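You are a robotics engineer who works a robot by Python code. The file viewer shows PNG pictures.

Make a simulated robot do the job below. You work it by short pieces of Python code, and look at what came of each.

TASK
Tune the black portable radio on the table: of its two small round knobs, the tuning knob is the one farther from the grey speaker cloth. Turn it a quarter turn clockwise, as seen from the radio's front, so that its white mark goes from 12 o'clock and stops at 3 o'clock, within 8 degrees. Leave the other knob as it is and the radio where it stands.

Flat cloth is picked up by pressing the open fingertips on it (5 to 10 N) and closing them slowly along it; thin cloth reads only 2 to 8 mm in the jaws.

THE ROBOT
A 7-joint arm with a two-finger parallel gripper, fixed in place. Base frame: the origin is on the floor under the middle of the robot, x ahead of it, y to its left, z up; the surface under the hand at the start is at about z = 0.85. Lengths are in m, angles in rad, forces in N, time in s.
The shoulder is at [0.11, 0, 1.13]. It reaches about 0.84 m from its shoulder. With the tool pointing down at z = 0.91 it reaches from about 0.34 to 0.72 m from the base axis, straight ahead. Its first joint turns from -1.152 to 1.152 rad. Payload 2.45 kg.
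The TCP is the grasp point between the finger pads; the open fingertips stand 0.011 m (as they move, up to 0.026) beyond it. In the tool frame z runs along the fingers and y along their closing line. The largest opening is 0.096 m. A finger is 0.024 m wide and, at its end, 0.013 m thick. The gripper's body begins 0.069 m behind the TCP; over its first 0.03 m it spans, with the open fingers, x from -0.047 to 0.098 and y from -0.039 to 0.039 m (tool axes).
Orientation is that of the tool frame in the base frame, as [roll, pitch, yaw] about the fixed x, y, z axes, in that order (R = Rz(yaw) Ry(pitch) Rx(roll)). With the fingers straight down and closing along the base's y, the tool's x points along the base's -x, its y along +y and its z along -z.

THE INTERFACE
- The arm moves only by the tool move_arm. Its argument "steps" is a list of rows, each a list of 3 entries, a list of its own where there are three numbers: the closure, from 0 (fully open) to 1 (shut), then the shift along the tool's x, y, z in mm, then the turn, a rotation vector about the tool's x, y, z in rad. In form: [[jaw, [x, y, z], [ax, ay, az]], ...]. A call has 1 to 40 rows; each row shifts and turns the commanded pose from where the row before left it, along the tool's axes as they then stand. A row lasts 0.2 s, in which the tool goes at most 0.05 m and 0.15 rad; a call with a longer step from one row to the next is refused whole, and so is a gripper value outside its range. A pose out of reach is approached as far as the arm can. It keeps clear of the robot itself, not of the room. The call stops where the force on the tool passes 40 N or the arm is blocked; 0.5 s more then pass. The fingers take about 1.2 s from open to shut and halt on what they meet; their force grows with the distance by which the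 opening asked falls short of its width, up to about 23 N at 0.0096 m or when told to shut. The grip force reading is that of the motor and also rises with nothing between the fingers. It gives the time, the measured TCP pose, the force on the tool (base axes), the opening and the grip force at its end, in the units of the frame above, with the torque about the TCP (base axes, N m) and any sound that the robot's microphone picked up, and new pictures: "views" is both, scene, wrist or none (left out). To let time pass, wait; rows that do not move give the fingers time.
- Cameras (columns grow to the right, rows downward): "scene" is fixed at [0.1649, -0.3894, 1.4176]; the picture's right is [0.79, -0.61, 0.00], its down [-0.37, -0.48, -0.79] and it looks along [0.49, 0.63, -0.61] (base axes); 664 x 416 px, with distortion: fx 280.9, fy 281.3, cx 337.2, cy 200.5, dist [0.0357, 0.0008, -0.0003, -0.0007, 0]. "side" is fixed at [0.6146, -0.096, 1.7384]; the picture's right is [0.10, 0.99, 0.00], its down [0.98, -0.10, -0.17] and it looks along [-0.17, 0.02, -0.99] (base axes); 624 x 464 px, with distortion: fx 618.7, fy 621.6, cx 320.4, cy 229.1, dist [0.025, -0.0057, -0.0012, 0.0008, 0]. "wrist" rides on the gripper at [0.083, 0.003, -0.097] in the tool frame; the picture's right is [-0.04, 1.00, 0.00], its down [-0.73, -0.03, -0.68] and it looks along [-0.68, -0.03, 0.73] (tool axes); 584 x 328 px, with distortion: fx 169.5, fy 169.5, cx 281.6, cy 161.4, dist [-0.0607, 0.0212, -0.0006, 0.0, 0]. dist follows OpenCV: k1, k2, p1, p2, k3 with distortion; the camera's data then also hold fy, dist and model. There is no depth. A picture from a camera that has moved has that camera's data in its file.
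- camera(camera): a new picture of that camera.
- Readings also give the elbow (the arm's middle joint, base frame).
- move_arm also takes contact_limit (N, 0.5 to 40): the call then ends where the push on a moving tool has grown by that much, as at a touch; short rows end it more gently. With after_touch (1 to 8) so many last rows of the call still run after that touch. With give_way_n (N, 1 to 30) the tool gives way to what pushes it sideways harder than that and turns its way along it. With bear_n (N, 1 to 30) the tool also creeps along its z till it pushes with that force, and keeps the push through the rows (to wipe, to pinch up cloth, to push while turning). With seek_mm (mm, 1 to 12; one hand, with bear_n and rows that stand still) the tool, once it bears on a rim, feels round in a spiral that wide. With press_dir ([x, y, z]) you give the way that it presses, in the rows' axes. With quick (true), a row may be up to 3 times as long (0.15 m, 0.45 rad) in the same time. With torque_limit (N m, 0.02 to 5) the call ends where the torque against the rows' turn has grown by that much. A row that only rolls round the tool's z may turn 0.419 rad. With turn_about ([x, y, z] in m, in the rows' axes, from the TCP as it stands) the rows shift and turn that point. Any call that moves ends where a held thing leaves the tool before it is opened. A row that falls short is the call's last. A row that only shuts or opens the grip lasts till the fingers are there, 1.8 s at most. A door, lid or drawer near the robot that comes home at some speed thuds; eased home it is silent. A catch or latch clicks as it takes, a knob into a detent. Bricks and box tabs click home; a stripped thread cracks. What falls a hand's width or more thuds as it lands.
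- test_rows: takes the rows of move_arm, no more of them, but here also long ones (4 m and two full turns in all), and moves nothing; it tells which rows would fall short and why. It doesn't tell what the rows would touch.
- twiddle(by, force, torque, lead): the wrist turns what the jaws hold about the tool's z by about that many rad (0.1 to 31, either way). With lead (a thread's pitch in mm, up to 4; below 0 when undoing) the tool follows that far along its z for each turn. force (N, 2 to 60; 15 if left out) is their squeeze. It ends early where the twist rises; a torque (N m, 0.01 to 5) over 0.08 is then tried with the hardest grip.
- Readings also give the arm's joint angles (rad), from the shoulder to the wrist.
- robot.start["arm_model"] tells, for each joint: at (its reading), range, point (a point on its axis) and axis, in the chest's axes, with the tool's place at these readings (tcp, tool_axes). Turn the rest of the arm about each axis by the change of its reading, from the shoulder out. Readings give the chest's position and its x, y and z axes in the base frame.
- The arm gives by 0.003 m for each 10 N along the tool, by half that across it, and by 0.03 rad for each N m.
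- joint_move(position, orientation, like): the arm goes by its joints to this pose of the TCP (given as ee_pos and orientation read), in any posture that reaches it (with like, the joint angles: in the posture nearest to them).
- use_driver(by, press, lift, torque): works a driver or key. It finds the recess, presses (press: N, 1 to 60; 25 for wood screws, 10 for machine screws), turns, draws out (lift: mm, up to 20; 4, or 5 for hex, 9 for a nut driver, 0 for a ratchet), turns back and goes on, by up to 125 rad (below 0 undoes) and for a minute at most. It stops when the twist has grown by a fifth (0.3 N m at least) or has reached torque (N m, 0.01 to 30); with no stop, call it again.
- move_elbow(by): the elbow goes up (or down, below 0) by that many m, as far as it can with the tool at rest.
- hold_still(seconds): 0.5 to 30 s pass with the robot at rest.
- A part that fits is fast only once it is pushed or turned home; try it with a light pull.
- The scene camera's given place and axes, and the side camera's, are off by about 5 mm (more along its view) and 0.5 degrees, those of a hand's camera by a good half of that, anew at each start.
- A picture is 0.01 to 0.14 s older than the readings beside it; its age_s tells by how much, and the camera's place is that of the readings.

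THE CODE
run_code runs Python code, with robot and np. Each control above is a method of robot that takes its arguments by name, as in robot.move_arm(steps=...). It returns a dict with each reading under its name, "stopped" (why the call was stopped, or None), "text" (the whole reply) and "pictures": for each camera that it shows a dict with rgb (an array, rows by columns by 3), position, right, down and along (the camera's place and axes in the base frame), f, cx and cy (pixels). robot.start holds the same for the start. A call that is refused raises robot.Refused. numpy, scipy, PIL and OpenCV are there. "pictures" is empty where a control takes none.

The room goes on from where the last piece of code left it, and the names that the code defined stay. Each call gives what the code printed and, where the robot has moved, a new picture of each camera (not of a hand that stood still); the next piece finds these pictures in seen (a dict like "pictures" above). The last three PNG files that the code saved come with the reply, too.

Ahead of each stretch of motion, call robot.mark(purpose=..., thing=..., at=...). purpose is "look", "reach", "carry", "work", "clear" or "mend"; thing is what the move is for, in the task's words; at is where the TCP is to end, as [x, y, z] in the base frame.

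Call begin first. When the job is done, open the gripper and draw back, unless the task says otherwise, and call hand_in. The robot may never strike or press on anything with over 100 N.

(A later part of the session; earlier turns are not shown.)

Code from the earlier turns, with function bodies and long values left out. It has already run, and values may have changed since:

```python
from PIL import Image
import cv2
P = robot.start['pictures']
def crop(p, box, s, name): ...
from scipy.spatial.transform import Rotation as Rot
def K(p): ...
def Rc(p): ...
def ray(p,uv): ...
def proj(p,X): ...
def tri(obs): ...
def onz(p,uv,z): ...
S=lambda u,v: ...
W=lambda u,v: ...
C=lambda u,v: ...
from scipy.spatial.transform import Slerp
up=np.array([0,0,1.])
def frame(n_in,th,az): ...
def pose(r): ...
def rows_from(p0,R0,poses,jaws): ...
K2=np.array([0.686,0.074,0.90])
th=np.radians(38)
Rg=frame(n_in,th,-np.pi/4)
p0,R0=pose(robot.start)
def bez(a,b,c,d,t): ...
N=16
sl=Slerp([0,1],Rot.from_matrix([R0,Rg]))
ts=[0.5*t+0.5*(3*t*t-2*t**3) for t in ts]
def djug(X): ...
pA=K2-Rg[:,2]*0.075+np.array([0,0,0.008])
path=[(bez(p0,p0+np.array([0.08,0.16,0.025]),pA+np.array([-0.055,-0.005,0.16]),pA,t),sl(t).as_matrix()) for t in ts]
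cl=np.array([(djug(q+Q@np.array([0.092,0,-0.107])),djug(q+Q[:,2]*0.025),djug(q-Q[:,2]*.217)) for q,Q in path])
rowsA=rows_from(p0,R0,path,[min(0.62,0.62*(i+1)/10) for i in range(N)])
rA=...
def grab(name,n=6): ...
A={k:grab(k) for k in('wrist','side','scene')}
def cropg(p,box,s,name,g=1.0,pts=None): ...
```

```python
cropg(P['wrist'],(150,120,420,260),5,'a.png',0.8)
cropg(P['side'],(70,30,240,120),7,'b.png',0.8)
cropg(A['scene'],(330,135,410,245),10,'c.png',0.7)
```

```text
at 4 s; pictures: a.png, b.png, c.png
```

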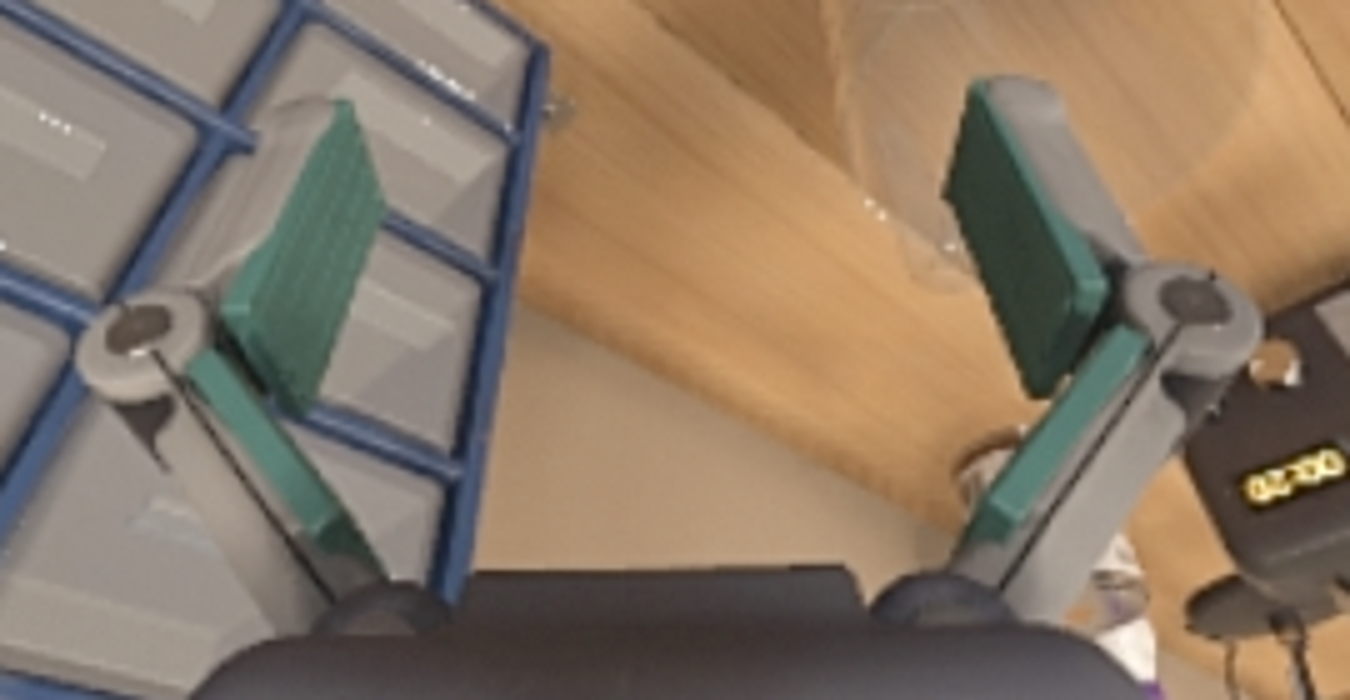

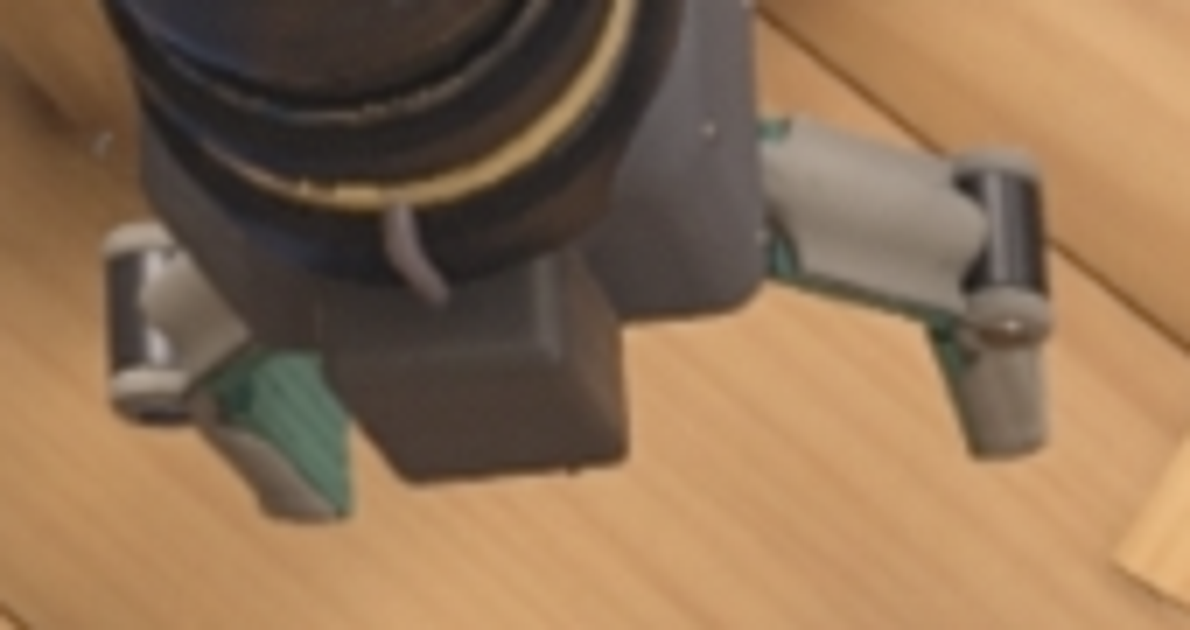

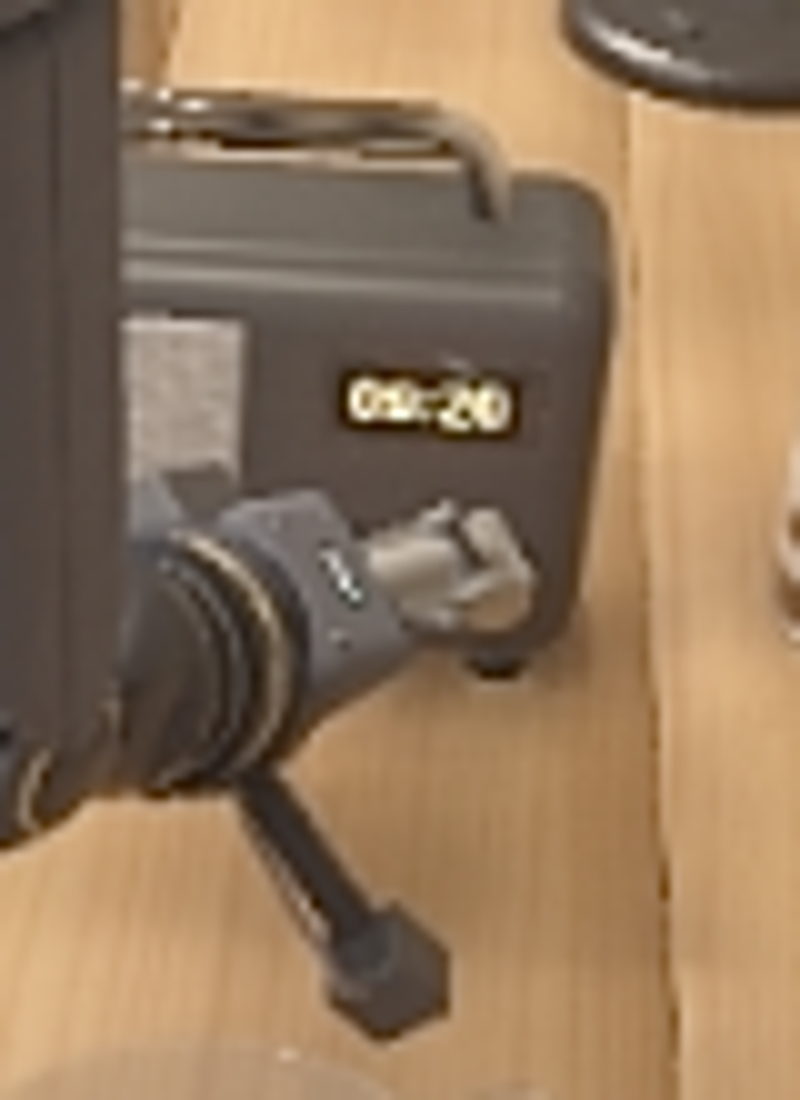

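```python
from scipy.optimize import least_squares
def Z(box,s): return lambda u,v:(box[0]+u/s-.5,box[1]+v/s-.5)
s0=Z((430,230),5);w0=Z((340,130),5);c0=Z((280,110),6);w0f=Z((150,120),5);s0f=Z((70,30),7);c0f=Z((240,210),5)
wa=Z((230,70),9);wc=Z((200,60),5);sa=Z((400,280),9);ca=Z((330,135),10)
views={'w0':(P['wrist'],'wrist',pose(robot.start)),'s0':(P['side'],'side',pose(robot.start)),'c0':(P['scene'],'scene',pose(robot.start)),
       'wA':(A['wrist'],'wrist',pose(rA)),'sA':(A['side'],'side',pose(rA)),'cA':(A['scene'],'scene',pose(rA))}
widths={'0':0.0961,'A':0.0365}
obs=[('s0','BR',s0(322,515),.5),('s0','BL',s0(585,155),.8),('s0','TL',s0(770,88),.8),('s0','TR',s0(450,515),.8),
('w0','BR',w0(365,258),.5),('w0','BL',w0(630,138),.5),('w0','TL',w0(845,308),.5),('w0','TR',w0(487,425),.5),
('c0','BL',c0(198,503),.5),('c0','TL',c0(187,328),.5),('cA','TR',ca(245,322),.5),
('wA','BR',wc(752,430),.5),('wA','BL',wc(1102,785),.5),('wA','TR',wc(440,742),.5),
('wA','K2',wa(505,377),.3),('sA','K2',sa(478,850),.8),('wA','M2',wa(455,438),.5),('sA','M2',sa(487,848),.5),
('w0','K1',w0f(1272,362),.5),('wA','colon',wa(332,846),.4),('sA','colon',sa(765,803),.5),('cA','colon',ca(428,405),.6),('w0','colon',w0(345,425),.8),
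('s0','hole',(200+367/4-.5,70+247/4-.5),.4),('c0','hole',c0f(372,512),.4),('w0','hole',(280+310/4-.5,30+129/4-.5),.4),
('s0','cab',(100,196),1.5),('c0','cab',(470,240),1.5),
('w0',('pin',1,-1),w0f(138,328),.4),('w0',('pin',1,1),w0f(1195,300),.4),
('w0',('tip',1,-1),w0f(350,100),.6),('w0',('tip',-1,-1),w0f(386,208),.6),('w0',('tip',1,1),w0f(972,85),.6),('w0',('tip',-1,1),w0f(943,192),.6),
('s0',('pin',-1,-1),s0f(155,412),.6),('s0',('pin',-1,1),s0f(1008,328),.6),('s0',('tip',-1,-1),s0f(350,516),.7),
('c0',('pin',1,-1),c0f(795,492),.5),
('wA',('pin',1,-1),wc(158,533),.4),('wA',('pin',1,1),wa(915,840),.4),
('wA',('tip',1,-1),wa(270,530),.6),('wA',('tip',1,1),wa(660,520),.6),('wA',('tip',-1,1),wa(645,705),.8),
('sA',('pin',-1,1),sa(432,180),.5),('sA',('pin',-1,-1),sa(303,422),.5),('sA',('tip',1,1),sa(382,520),.6),('sA',('tip',-1,1),sa(498,508),.6)]
init=dict(br=[.634,.139,.876],psi=[np.radians(45.5)],cw=[.127],ch=[.113],k2=[.085,.025,.016],k1=[.04],m=[.008],colon=[.66,.1,.96],hole=[.32,-.11,.87],cab=[.459,-.292,1.154],
 pinx=[.015],piny=[.012],pinz=[-.04],tipx=[.011],tipy=[0.],tz0=[.011],tzA=[.025],wrist=[0]*6,side=[0]*6,scene=[0]*6)
def solve():
    keys=list(init);ix=np.cumsum([0]+[len(init[k]) for k in keys])
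    un=lambda x:{k:x[ix[i]:ix[i+1]] for i,k in enumerate(keys)}
    def res(x):
        d=un(x);r=[]
        for v,n,uv,s in obs: r+=list((proj(camfix(d,*views[v]),point(d,v,n))[0]-uv)/s)
        for k,sp,sr in(('wrist',.002,.004),('side',.005,.008),('scene',.005,.008)): r+=list(d[k][:3]/sp)+list(d[k][3:]/sr)
        r+=[(d['tz0'][0]-.011)/.0007,d['tipy'][0]/.0007]
        return np.array(r)
    so=least_squares(res,np.concatenate([np.array(init[k],float) for k in keys]),x_scale=0.01,loss='soft_l1',f_scale=2)
    sd=un(np.sqrt(np.diag(np.linalg.inv(so.jac.T@so.jac))))
    return un(so.x),sd,so
def camfix(d,p,kind,ps):
    q=dict(p);e=d[kind];B=ps[1] if kind=='wrist' else np.eye(3)
    q['position']=np.array(p['position'])+B@e[:3];M=Rot.from_rotvec(B@e[3:]).as_matrix()
    for a in('right','down','along'):q[a]=M@np.array(p[a])
    return q
def point(d,v,n):
    ni=np.array([np.cos(d['psi'][0]),np.sin(d['psi'][0]),0]);rt=np.cross(ni,up);b=d['br']
    if isinstance(n,tuple):
        p,R=views[v][2];w=widths[v[1]];tz=d['tz'+v[1]][0]
        if n[0]=='pin': return p+R@np.array([n[1]*d['pinx'][0],n[2]*(w/2+d['piny'][0]),tz+d['pinz'][0]])
        return p+R@np.array([n[1]*d['tipx'][0],n[2]*(w/2+d['tipy'][0]),tz])
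    k2=b+rt*d['k2'][0]+up*d['k2'][1]-ni*d['k2'][2]
    T={'BR':b,'BL':b-rt*d['cw'][0],'TL':b-rt*d['cw'][0]+up*d['ch'][0],'TR':b+up*d['ch'][0],'K2':k2,'M2':k2+up*d['m'][0],'K1':k2-rt*d['k1'][0]}
    return T[n] if n in T else d[n]
D,SD,so=solve()
for k in D:print(k,D[k],SD[k])
print('K2',point(D,'wA','K2'),np.degrees(D['psi']))
for i,o in enumerate(obs):
    e=so.fun[2*i:2*i+2]*o[3]
    if np.abs(e).max()>.6:print(o[:2],e)
```

```text
br [0.6344 0.1424 0.8782] [0.0008 0.0008 0.0007]
psi [0.7902] [0.0068]
cw [0.1299] [0.0007]
ch [0.1075] [0.0007]
k2 [0.0805 0.0265 0.0169] [0.0005 0.0006 0.0011]
k1 [0.0464] [0.0015]
m [0.0093] [0.0007]
colon [0.6737 0.1011 0.9626] [0.0009 0.0007 0.0006]
hole [ 0.3191 -0.1042  0.8627] [0.0007 0.0008 0.0018]
cab [ 0.4615 -0.2923  1.1419] [0.0015 0.0013 0.0025]
pinx [0.0125] [0.0004]
piny [0.0136] [0.0003]
pinz [-0.0462] [0.0005]
tipx [0.0111] [0.0003]
tipy [0.0004] [0.0003]
tz0 [0.01] [0.0008]
tzA [0.0235] [0.0008]
wrist [ 0.0039 -0.0011 -0.0009 -0.0034 -0.004  -0.0049] [0.0005 0.0003 0.0009 0.0016 0.0025 0.0014]
side [ 0.0016  0.0002 -0.0093  0.0046 -0.0002 -0.0004] [0.0027 0.0027 0.001  0.0034 0.0035 0.0016]
scene [-0.0043 -0.0076 -0.0012  0.0016  0.0062  0.0042] [0.002  0.0011 0.0029 0.0034 0.0038 0.0023]
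K2 [0.6797 0.0737 0.9047] [45.2731]
('s0', 'BL') [ 2.9804 -2.2876]
('s0', 'TL') [-1.0902 -0.0487]
('sA', 'K2') [-0.2101 -0.6314]
('c0', 'cab') [-0.8852 -0.1049]
('w0', ('tip', 1, -1)) [0.6101 0.5956]
('wA', ('pin', 1, -1)) [-0.622   0.0104]
('wA', ('tip', 1, -1)) [-1.1873 -0.1097]
('sA', ('tip', 1, 1)) [-3.6191 -0.1147]
at 4 s; pictures: none, as the robot has not moved
```

```python
obs=[o for o in obs if o[:2] not in[('s0','BL'),('sA',('tip',1,1))]]
D,SD,so=solve()
for k in D:print(k,D[k],SD[k])
K2=point(D,'wA','K2');n_in=np.array([np.cos(D['psi'][0]),np.sin(D['psi'][0]),0]);rt=np.cross(n_in,up)
print(K2,np.degrees(D['psi']))
def circ(c,r,n=24): return np.array([c+r*(np.cos(a)*up+np.sin(a)*rt) for a in np.arange(n)*2*np.pi/n])
fx={v:camfix(D,*views[v]) for v in views}
K1=point(D,'wA','K1')
pts=[(circ(K2,.013),(255,0,0)),(circ(K2+n_in*.017,.013),(0,255,0)),(circ(K1,.013),(255,0,0)),(circ(K1+n_in*.017,.013),(0,255,0))]
cropg(fx['wA'],(255,85,340,160),12,'a.png',0.7,pts)
cropg(fx['sA'],(440,325,510,400),14,'b.png',0.9,pts)
def front(p,c,half=0.03,res=0.0001,g=0.7,halfx=None):
    hx=halfx or half
    xs=np.arange(-hx,hx+1e-9,res);ys=np.arange(half,-half-1e-9,-res)
    X=c+xs[None,:,None]*rt+ys[:,None,None]*up
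    uv=proj(p,X.reshape(-1,3)).reshape(len(ys),len(xs),2).astype(np.float32)
    return np.clip(cv2.remap((255*(p['rgb']/255.)**g).astype(np.float32),uv[...,0],uv[...,1],cv2.INTER_CUBIC),0,255).astype(np.uint8)
im=front(fx['wA'],K2);cv2.line(im,(300,0),(300,600),(0,255,255),1);cv2.line(im,(0,300),(600,300),(0,255,255),1);cv2.circle(im,(300,300),130,(255,0,0),1);Image.fromarray(im).save('c.png')
# long edges of the radio's top, for the yaw
a=onz(fx['s0'],s0(283,868),1.0);b=onz(fx['s0'],s0(838,115),1.0);print(np.degrees(np.arctan2((a-b)[1],(a-b)[0]))+90)
```

```text
br [0.6348 0.143  0.8779] [0.0007 0.0008 0.0006]
psi [0.7876] [0.0065]
cw [0.1308] [0.0007]
ch [0.1075] [0.0007]
k2 [0.0808 0.0266 0.0167] [0.0005 0.0006 0.001 ]
k1 [0.047] [0.0015]
m [0.0093] [0.0007]
colon [0.6742 0.1015 0.9626] [0.0008 0.0007 0.0006]
hole [ 0.3192 -0.1039  0.8619] [0.0007 0.0008 0.0018]
cab [ 0.4617 -0.2922  1.1418] [0.0015 0.0013 0.0025]
pinx [0.0125] [0.0004]
piny [0.0136] [0.0003]
pinz [-0.046] [0.0005]
tipx [0.0113] [0.0003]
tipy [0.0003] [0.0003]
tz0 [0.0101] [0.0007]
tzA [0.0236] [0.0008]
wrist [ 0.004  -0.0013 -0.0006 -0.0042 -0.0047 -0.006 ] [0.0005 0.0002 0.0009 0.0016 0.0026 0.0014]
side [ 0.0009  0.0006 -0.0088  0.0045 -0.0017 -0.    ] [0.0028 0.0027 0.001  0.0034 0.0036 0.0016]
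scene [-0.0048 -0.0079 -0.0013  0.0018  0.0053  0.0049] [0.002  0.0011 0.0029 0.0034 0.0038 0.0023]
[0.6802 0.0742 0.9045] [45.127]
45.250683160850215
at 4 s; pictures: a.png, b.png, c.png
```

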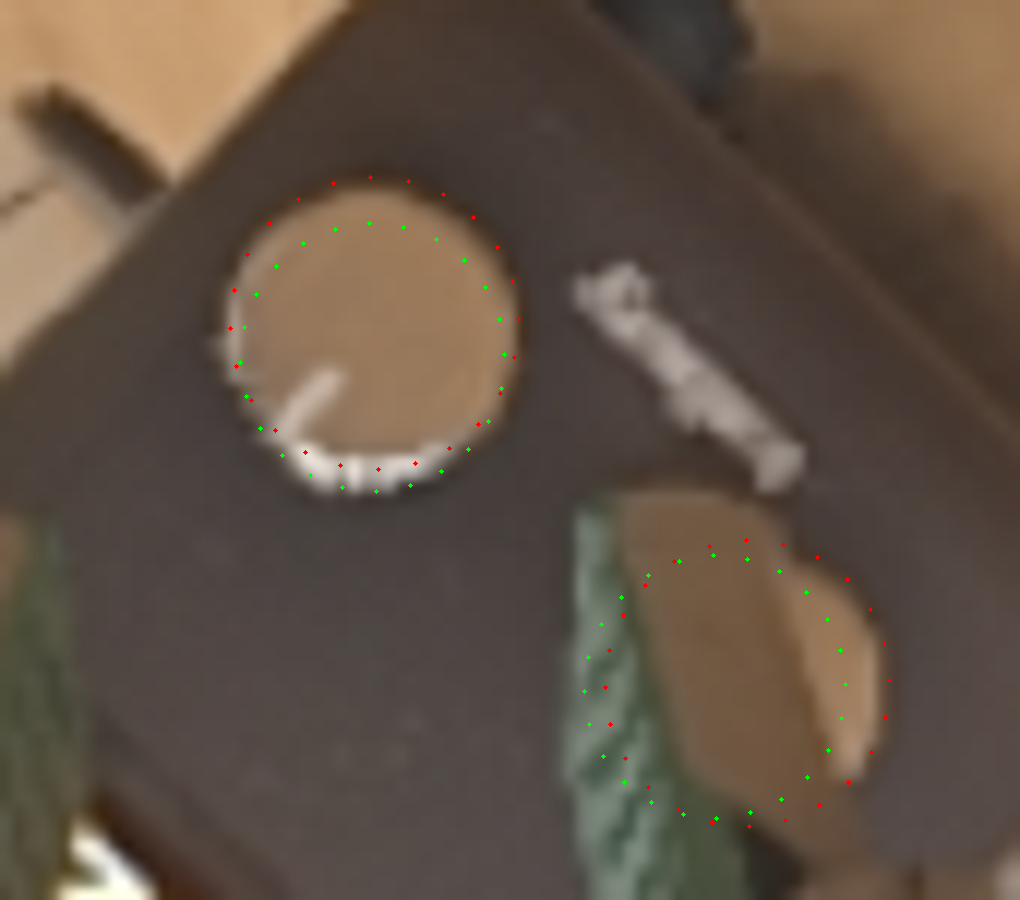

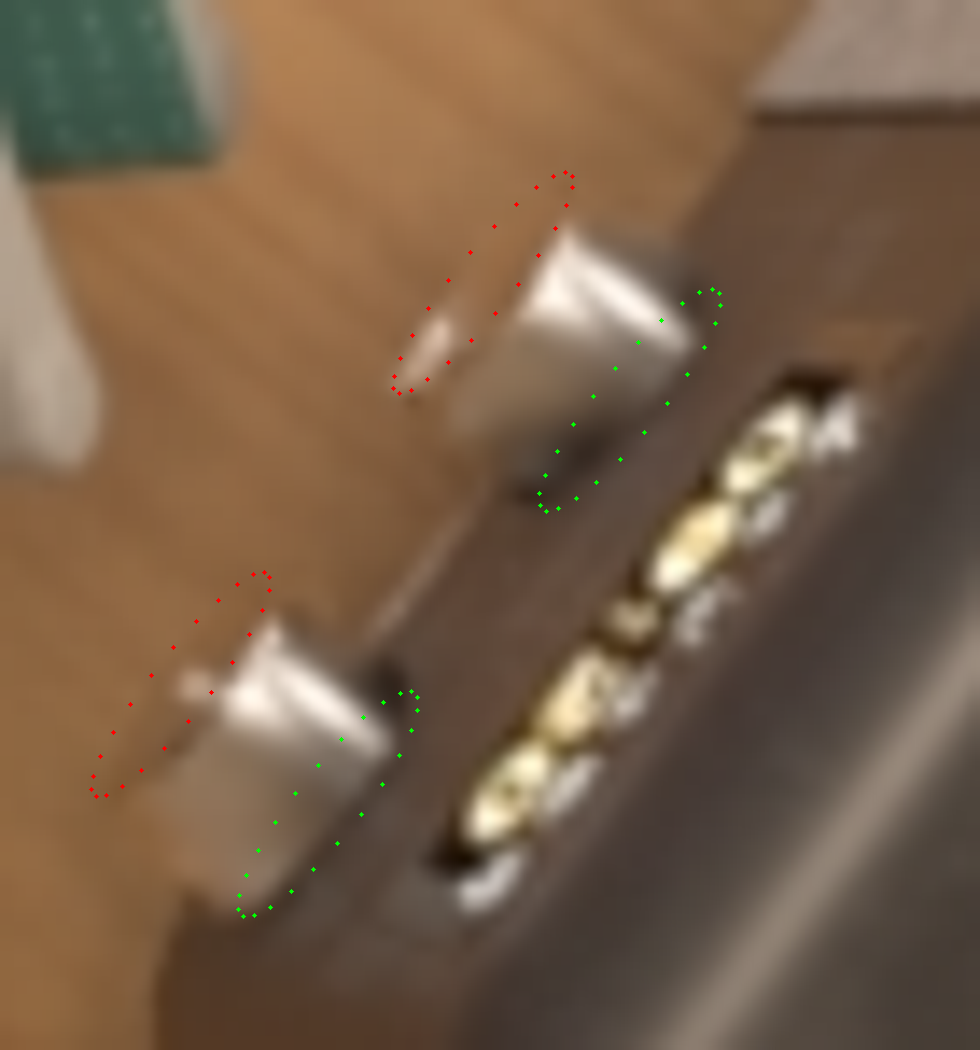

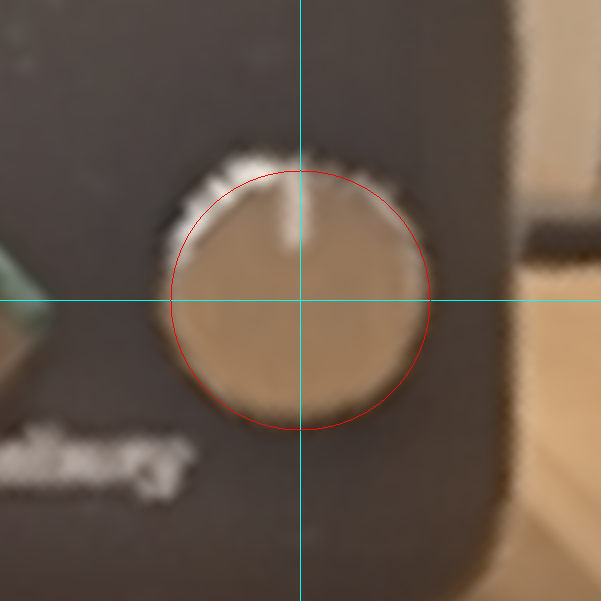

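```python
K2c=K2-0.0006*rt+0.0001*up
obs=[o if o[:2]!=('wA','K2') else ('wA','K2',tuple(proj(fx['wA'],K2c)[0]),.2) for o in obs]
obs=[o for o in obs if o[:2]!=('sA','K2')]
D,SD,so=solve();K2=point(D,'wA','K2');n_in=np.array([np.cos(D['psi'][0]),np.sin(D['psi'][0]),0]);rt=np.cross(n_in,up)
fx={v:camfix(D,*views[v]) for v in views}
print(K2,D['k2'],np.degrees(D['psi']))
def grasp(K,az):
    R=frame(n_in,th,az);h=np.cos(az)*up+np.sin(az)*rt
    return K+n_in*0.0125+h*0.002-R[:,2]*0.0255+R[:,0]*0.012,R
pG,RG=grasp(K2,-np.pi/4)
p,R=pose(rA);print(pG,R.T@(pG-p))
sl2=Slerp([0,1],Rot.from_matrix([R,RG]))
path=[(bez(p,p+(pG-p)*0.33,pG-RG[:,2]*0.022,pG,t),sl2(min(1,t*1.5)).as_matrix()) for t in (0.2,0.4,0.6,0.8,0.93,1)]
robot.mark(purpose='reach',thing='tuning knob',at=list(map(float,pG)))
rB=robot.move_arm(steps=rows_from(p,R,path,[0.62]*6),contact_limit=4,views='none');print(rB['text'])
B={k:grab(k) for k in('wrist','side')}
views['wB']=(B['wrist'],'wrist',pose(rB));views['sB']=(B['side'],'side',pose(rB));widths['B']=rB['width']
fx={v:camfix(D,*views[v]) for v in views}
pts=[(circ(K2,.0125),(255,0,0))]
cropg(fx['wB'],(230,80,350,200),9,'a.png',0.7,pts)
cropg(fx['sB'],(400,280,520,410),9,'b.png',0.9)
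def frontim(p,c,name=None):
    im=front(p,c);cv2.line(im,(300,0),(300,600),(0,255,255),1);cv2.line(im,(0,300),(600,300),(0,255,255),1);cv2.circle(im,(300,300),125,(255,0,0),1)
    if name:Image.fromarray(im).save(name)
    return im
frontim(fx['wB'],K2,'c.png');
```

```text
[0.6797 0.0744 0.9046] [0.0804 0.0268 0.017 ] [45.1429]
[0.665  0.0679 0.9105] [0.0041 0.0056 0.0537]
clock: 6.2
ee_pos: [0.6648, 0.0682, 0.9115]
orientation: [-2.133, 0.591, -1.625]
ft_force: [0.5, 0.2, 0.0]
moment: [0.02, 0.02, 0.0]
width: 0.0365
gripper_force: 0.0
joint angles: [0.127, 0.97, 0.194, 1.977, -0.253, -0.874, -1.016]
elbow: [0.3901, -0.033, 1.2885]
joints allow a turn about the tool's z of: [6.109, -3.84]
chest position: [0.1098, 0.0007, 1.1306]
chest axes: [[1.0, 0.0, 0.0], [0.0, 1.0, 0.0], [0.0, 0.0, 1.0]]
at 6 s; pictures: scene, wrist, side, a.png, b.png, c.png
```

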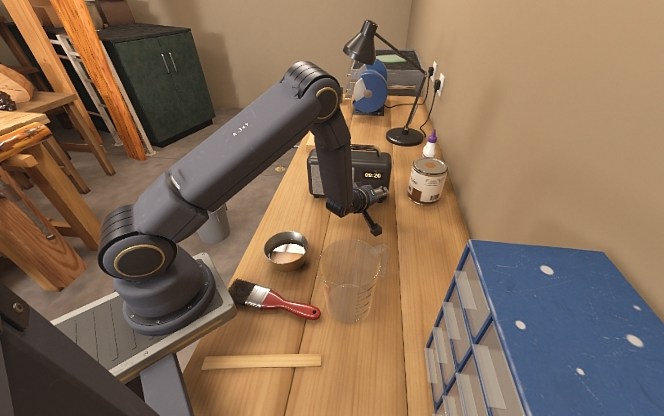

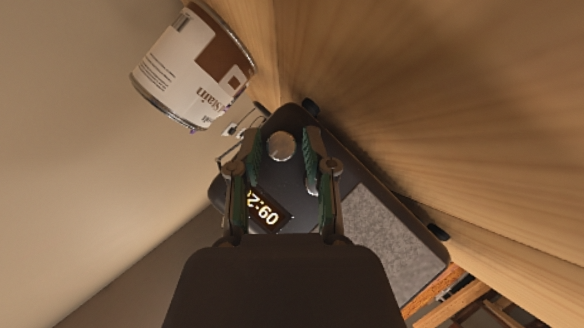

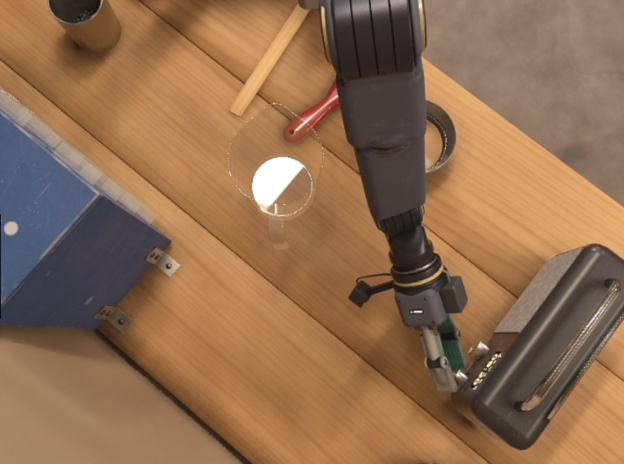

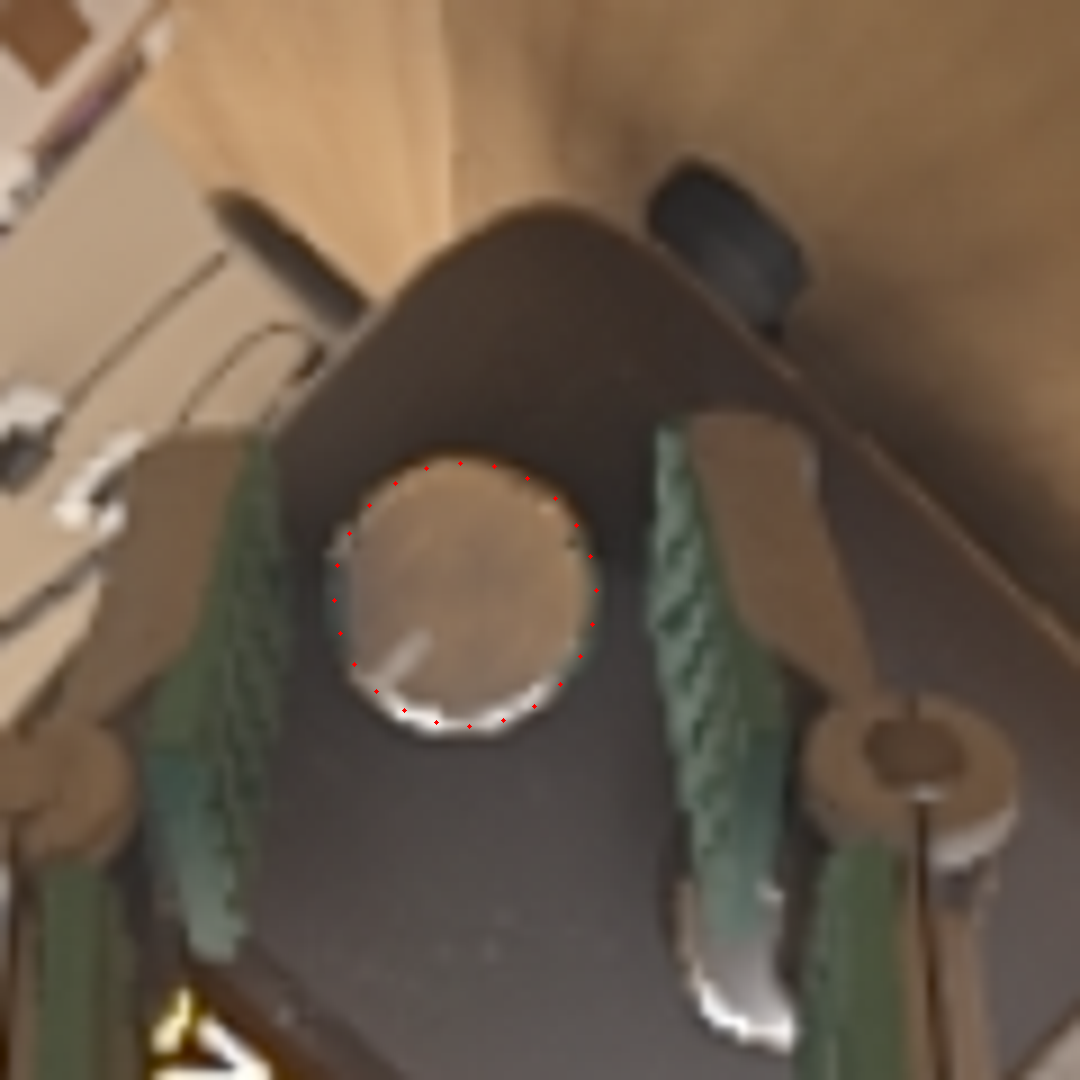

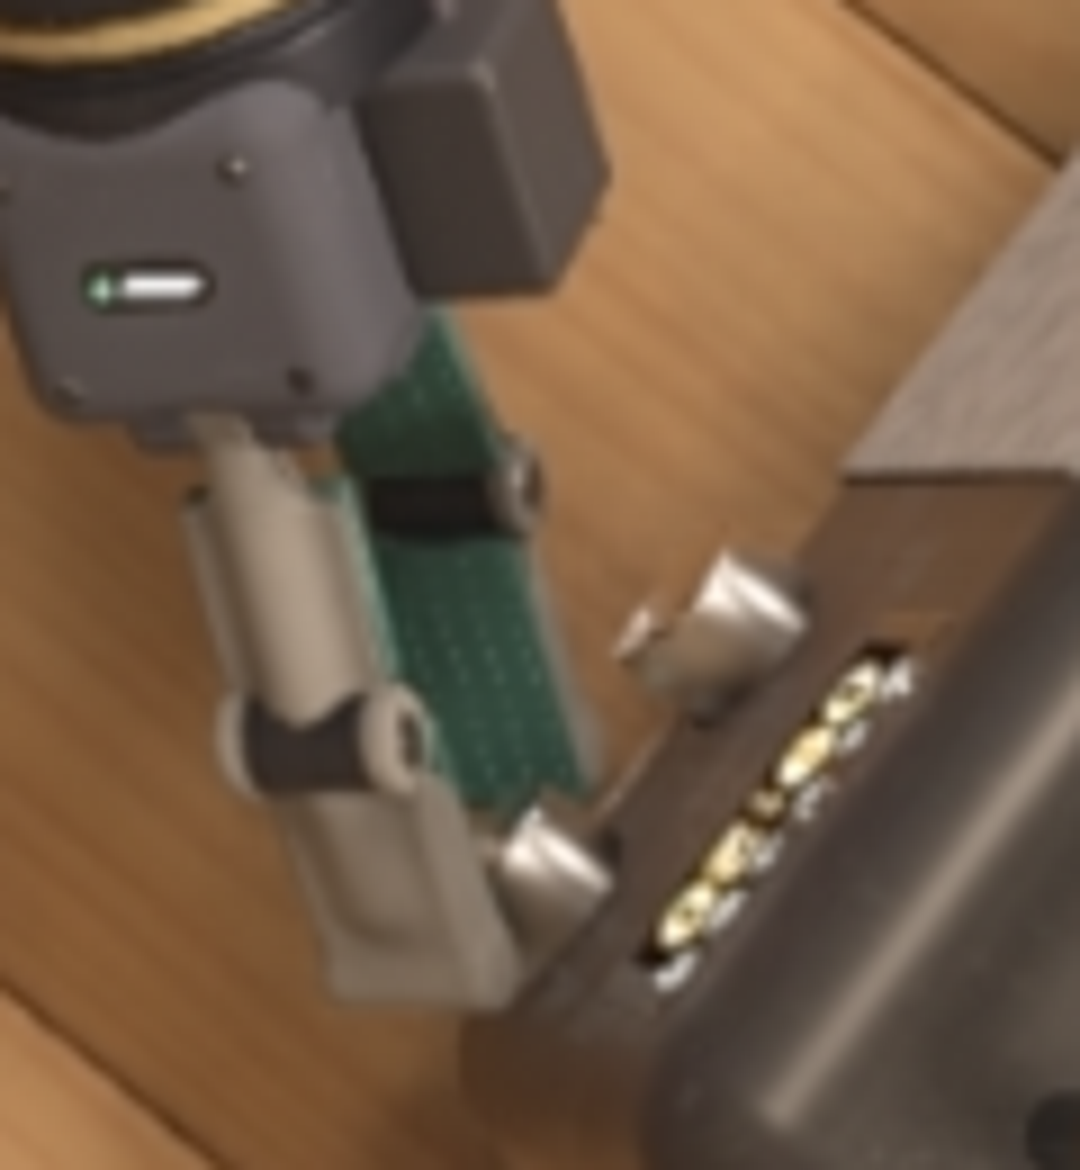

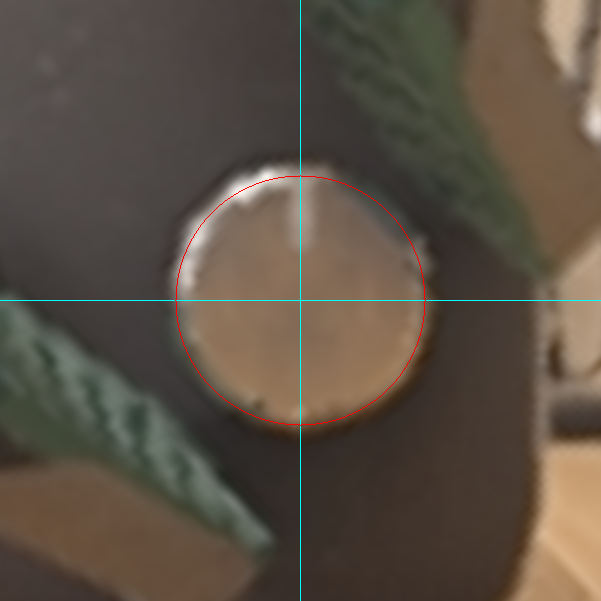

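```python
p,R=pose(rB);k=R.T@(K2+n_in*0.005-p);print(k,R.T@(pG-p))
robot.mark(purpose='reach',thing='tuning knob',at=list(map(float,pG)))
rC=robot.move_arm(steps=[[0.68,[0,float(k[1]*1000),0],[0,0,0]],[0.82,[0,0,0],[0,0,0]],[0.82,[0,0,0],[0,0,0]]],views='none');print(rC['text'])
Cc={k:grab(k) for k in('wrist','side')}
fw=camfix(D,Cc['wrist'],'wrist',pose(rC))
cropg(fw,(230,80,350,200),9,'a.png',0.7,pts)
cropg(Cc['side'],(400,280,520,410),9,'b.png',0.9)
frontim(fw,K2,'c.png');
p,R=pose(rC);print(R.T@(K2-p))
```

```text
[-0.0051  0.0003  0.0214] [0.0008 0.0005 0.0006]
clock: 7.5
ee_pos: [0.6652, 0.0669, 0.9117]
orientation: [-2.13, 0.592, -1.625]
ft_force: [0.4, -1.2, 1.9]
mean force: [1.17, -1.18, 1.96]
moment: [-0.02, -0.07, -0.04]
width: 0.0273
gripper_force: 20.9
joint angles: [0.127, 0.97, 0.192, 1.976, -0.253, -0.876, -1.016]
elbow: [0.386, -0.0314, 1.2886]
joints allow a turn about the tool's z of: [6.109, -3.84]
chest position: [0.1098, 0.0007, 1.1306]
chest axes: [[1.0, 0.0, 0.0], [0.0, 1.0, 0.0], [0.0, 0.0, 1.0]]
[-0.0029  0.0014  0.0175]
at 8 s; pictures: scene, wrist, side, a.png, b.png, c.png
```

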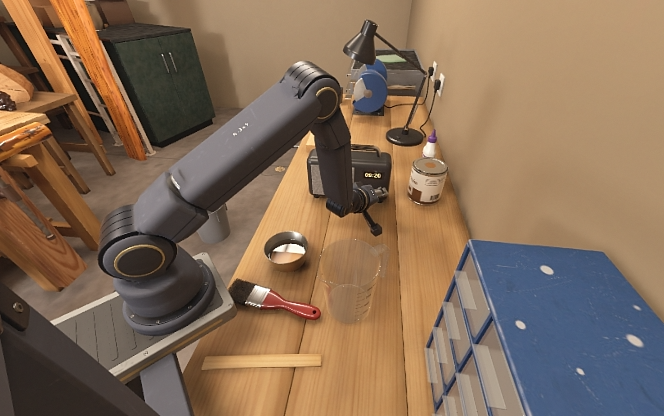

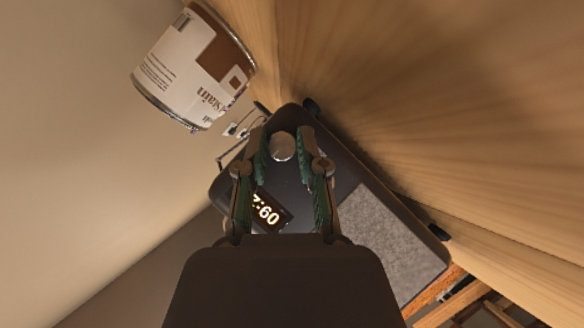

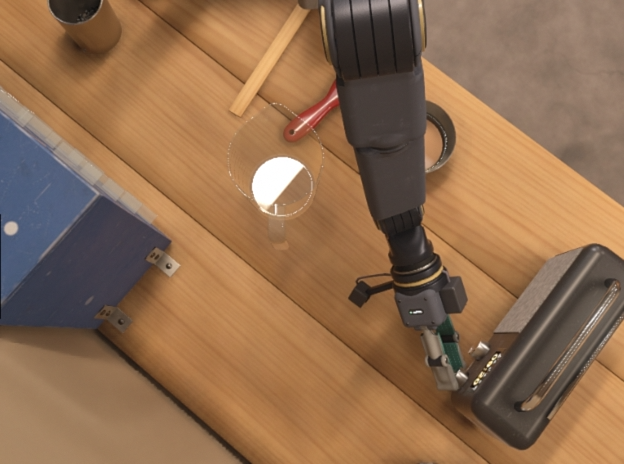

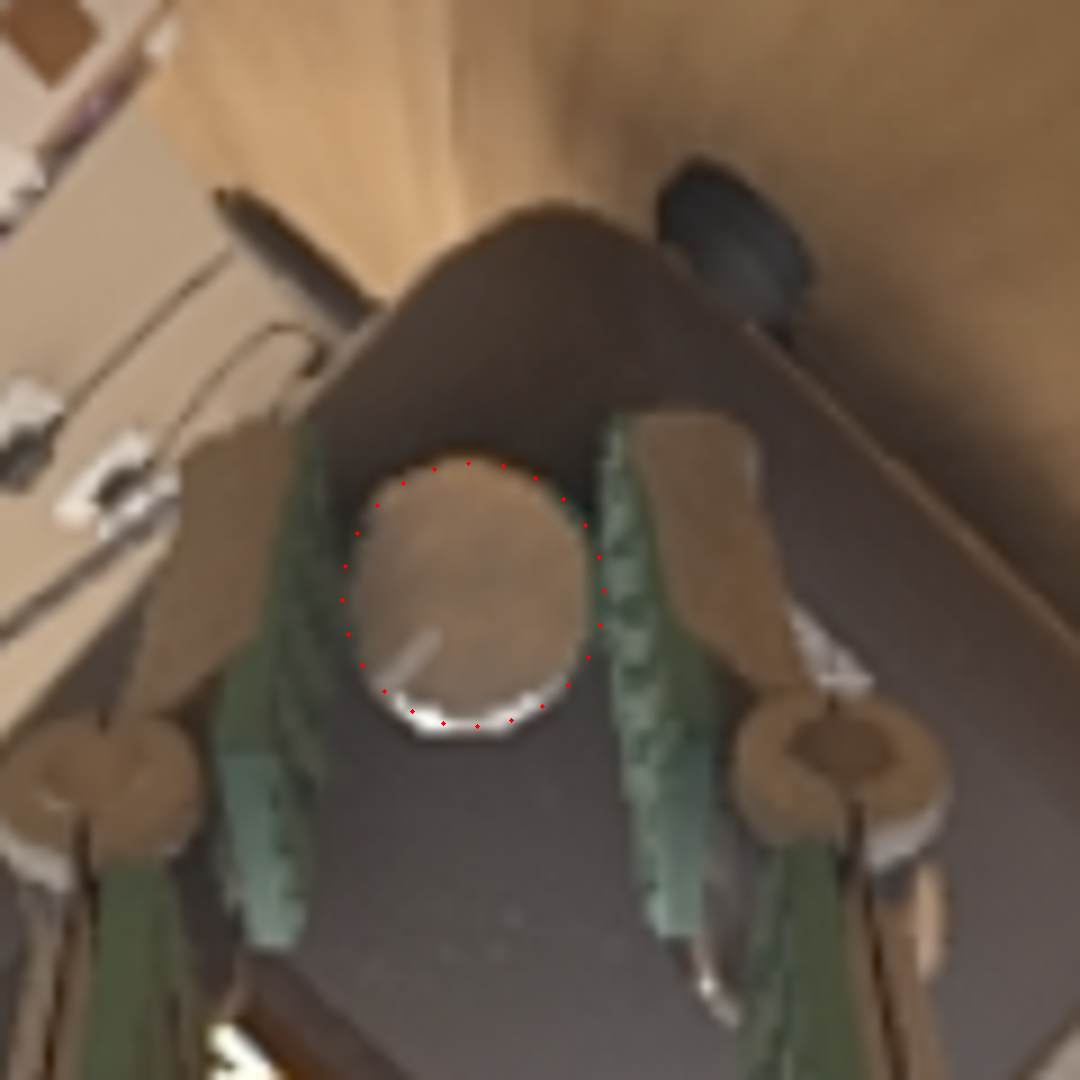

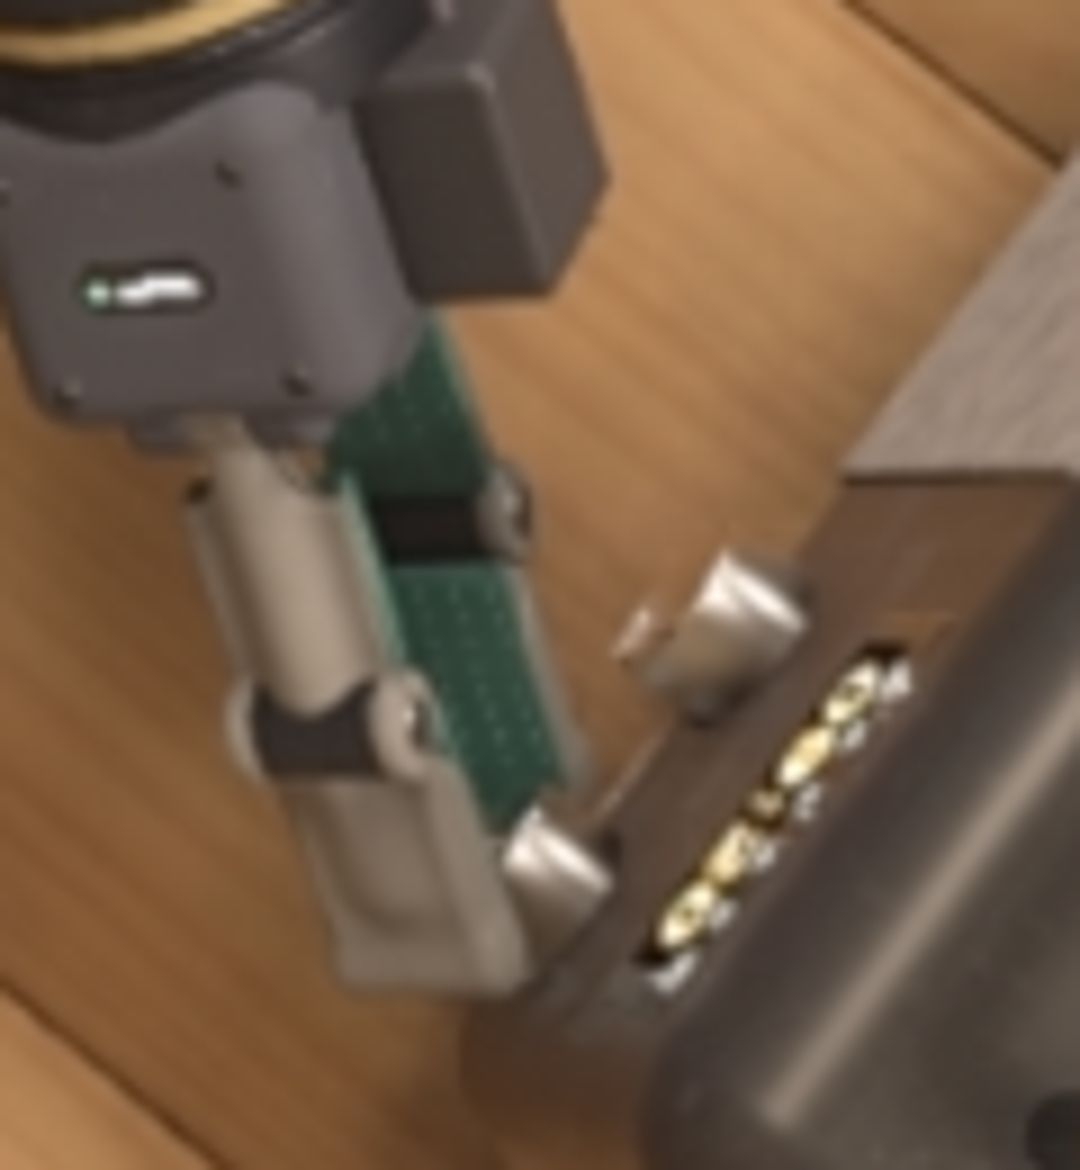

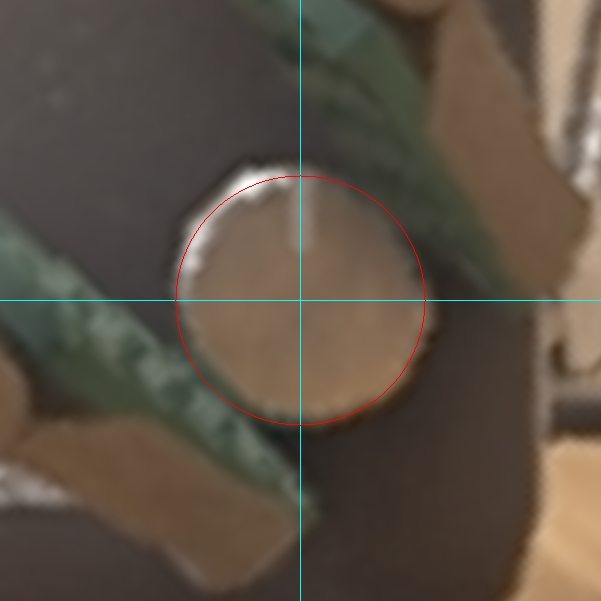

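```python
p,R=pose(rC);ax=R.T@n_in;kc=np.array([-0.0027,0,0.0175]);print(ax)
def turnrows(angs,shift=np.zeros(3),jaw=0.82):
    rows=[]
    for i,a in enumerate(angs):
        M=Rot.from_rotvec(ax*np.radians(a));t=kc-M.apply(kc)+(shift if i==0 else 0)
        rows.append([jaw,[float(v) for v in t*1000],[float(v) for v in M.as_rotvec()]])
    return rows
print(robot.test_rows(steps=turnrows([6]*15))['text'])
pE=K2+Rot.from_rotvec(n_in*np.pi/2).apply(p-K2)
robot.mark(purpose='work',thing='tuning knob',at=list(map(float,pE)))
rD=robot.move_arm(steps=turnrows([4,6,7,7,6],np.array([0,-0.0004,0])),torque_limit=0.4,views='none');print(rD['text'])
def report(r):
    G={k:grab(k) for k in('wrist','side')}
    fw=camfix(D,G['wrist'],'wrist',pose(r))
    cropg(G['side'],(400,300,520,430),8,'b.png',0.9);frontim(fw,K2,'c.png')
    p,R=pose(r);print('knob in tool',R.T@(K2-p),'F tool',R.T@np.array(r['ft_force']),'turned',np.degrees(Rot.from_matrix(R@pose(rC)[1].T).as_rotvec()@n_in))
    return G,fw
GD,fwD=report(rD)
```

```text
[-0.6191 -0.0004  0.7853]
every row is in reach
clock: 9.0
ee_pos: [0.668, 0.0629, 0.9138]
orientation: [-2.739, 0.858, -2.039]
ft_force: [-0.4, -2.1, 0.5]
moment: [-0.04, -0.01, -0.01]
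width: 0.0273
gripper_force: 20.7
joint angles: [0.518, 1.018, 0.581, 1.824, -0.75, -0.323, -0.471]
elbow: [0.3665, -0.1299, 1.2767]
joints allow a turn about the tool's z of: [6.109, -4.363]
chest position: [0.1098, 0.0006, 1.1306]
chest axes: [[1.0, 0.0, 0.0], [0.0, 1.0, 0.0001], [0.0, -0.0001, 1.0]]
knob in tool [-0.0032  0.0021  0.0184] F tool [ 0.9653 -1.2806 -1.4994] turned 29.85604705083268
at 9 s; pictures: scene, wrist, side, b.png, c.png
```

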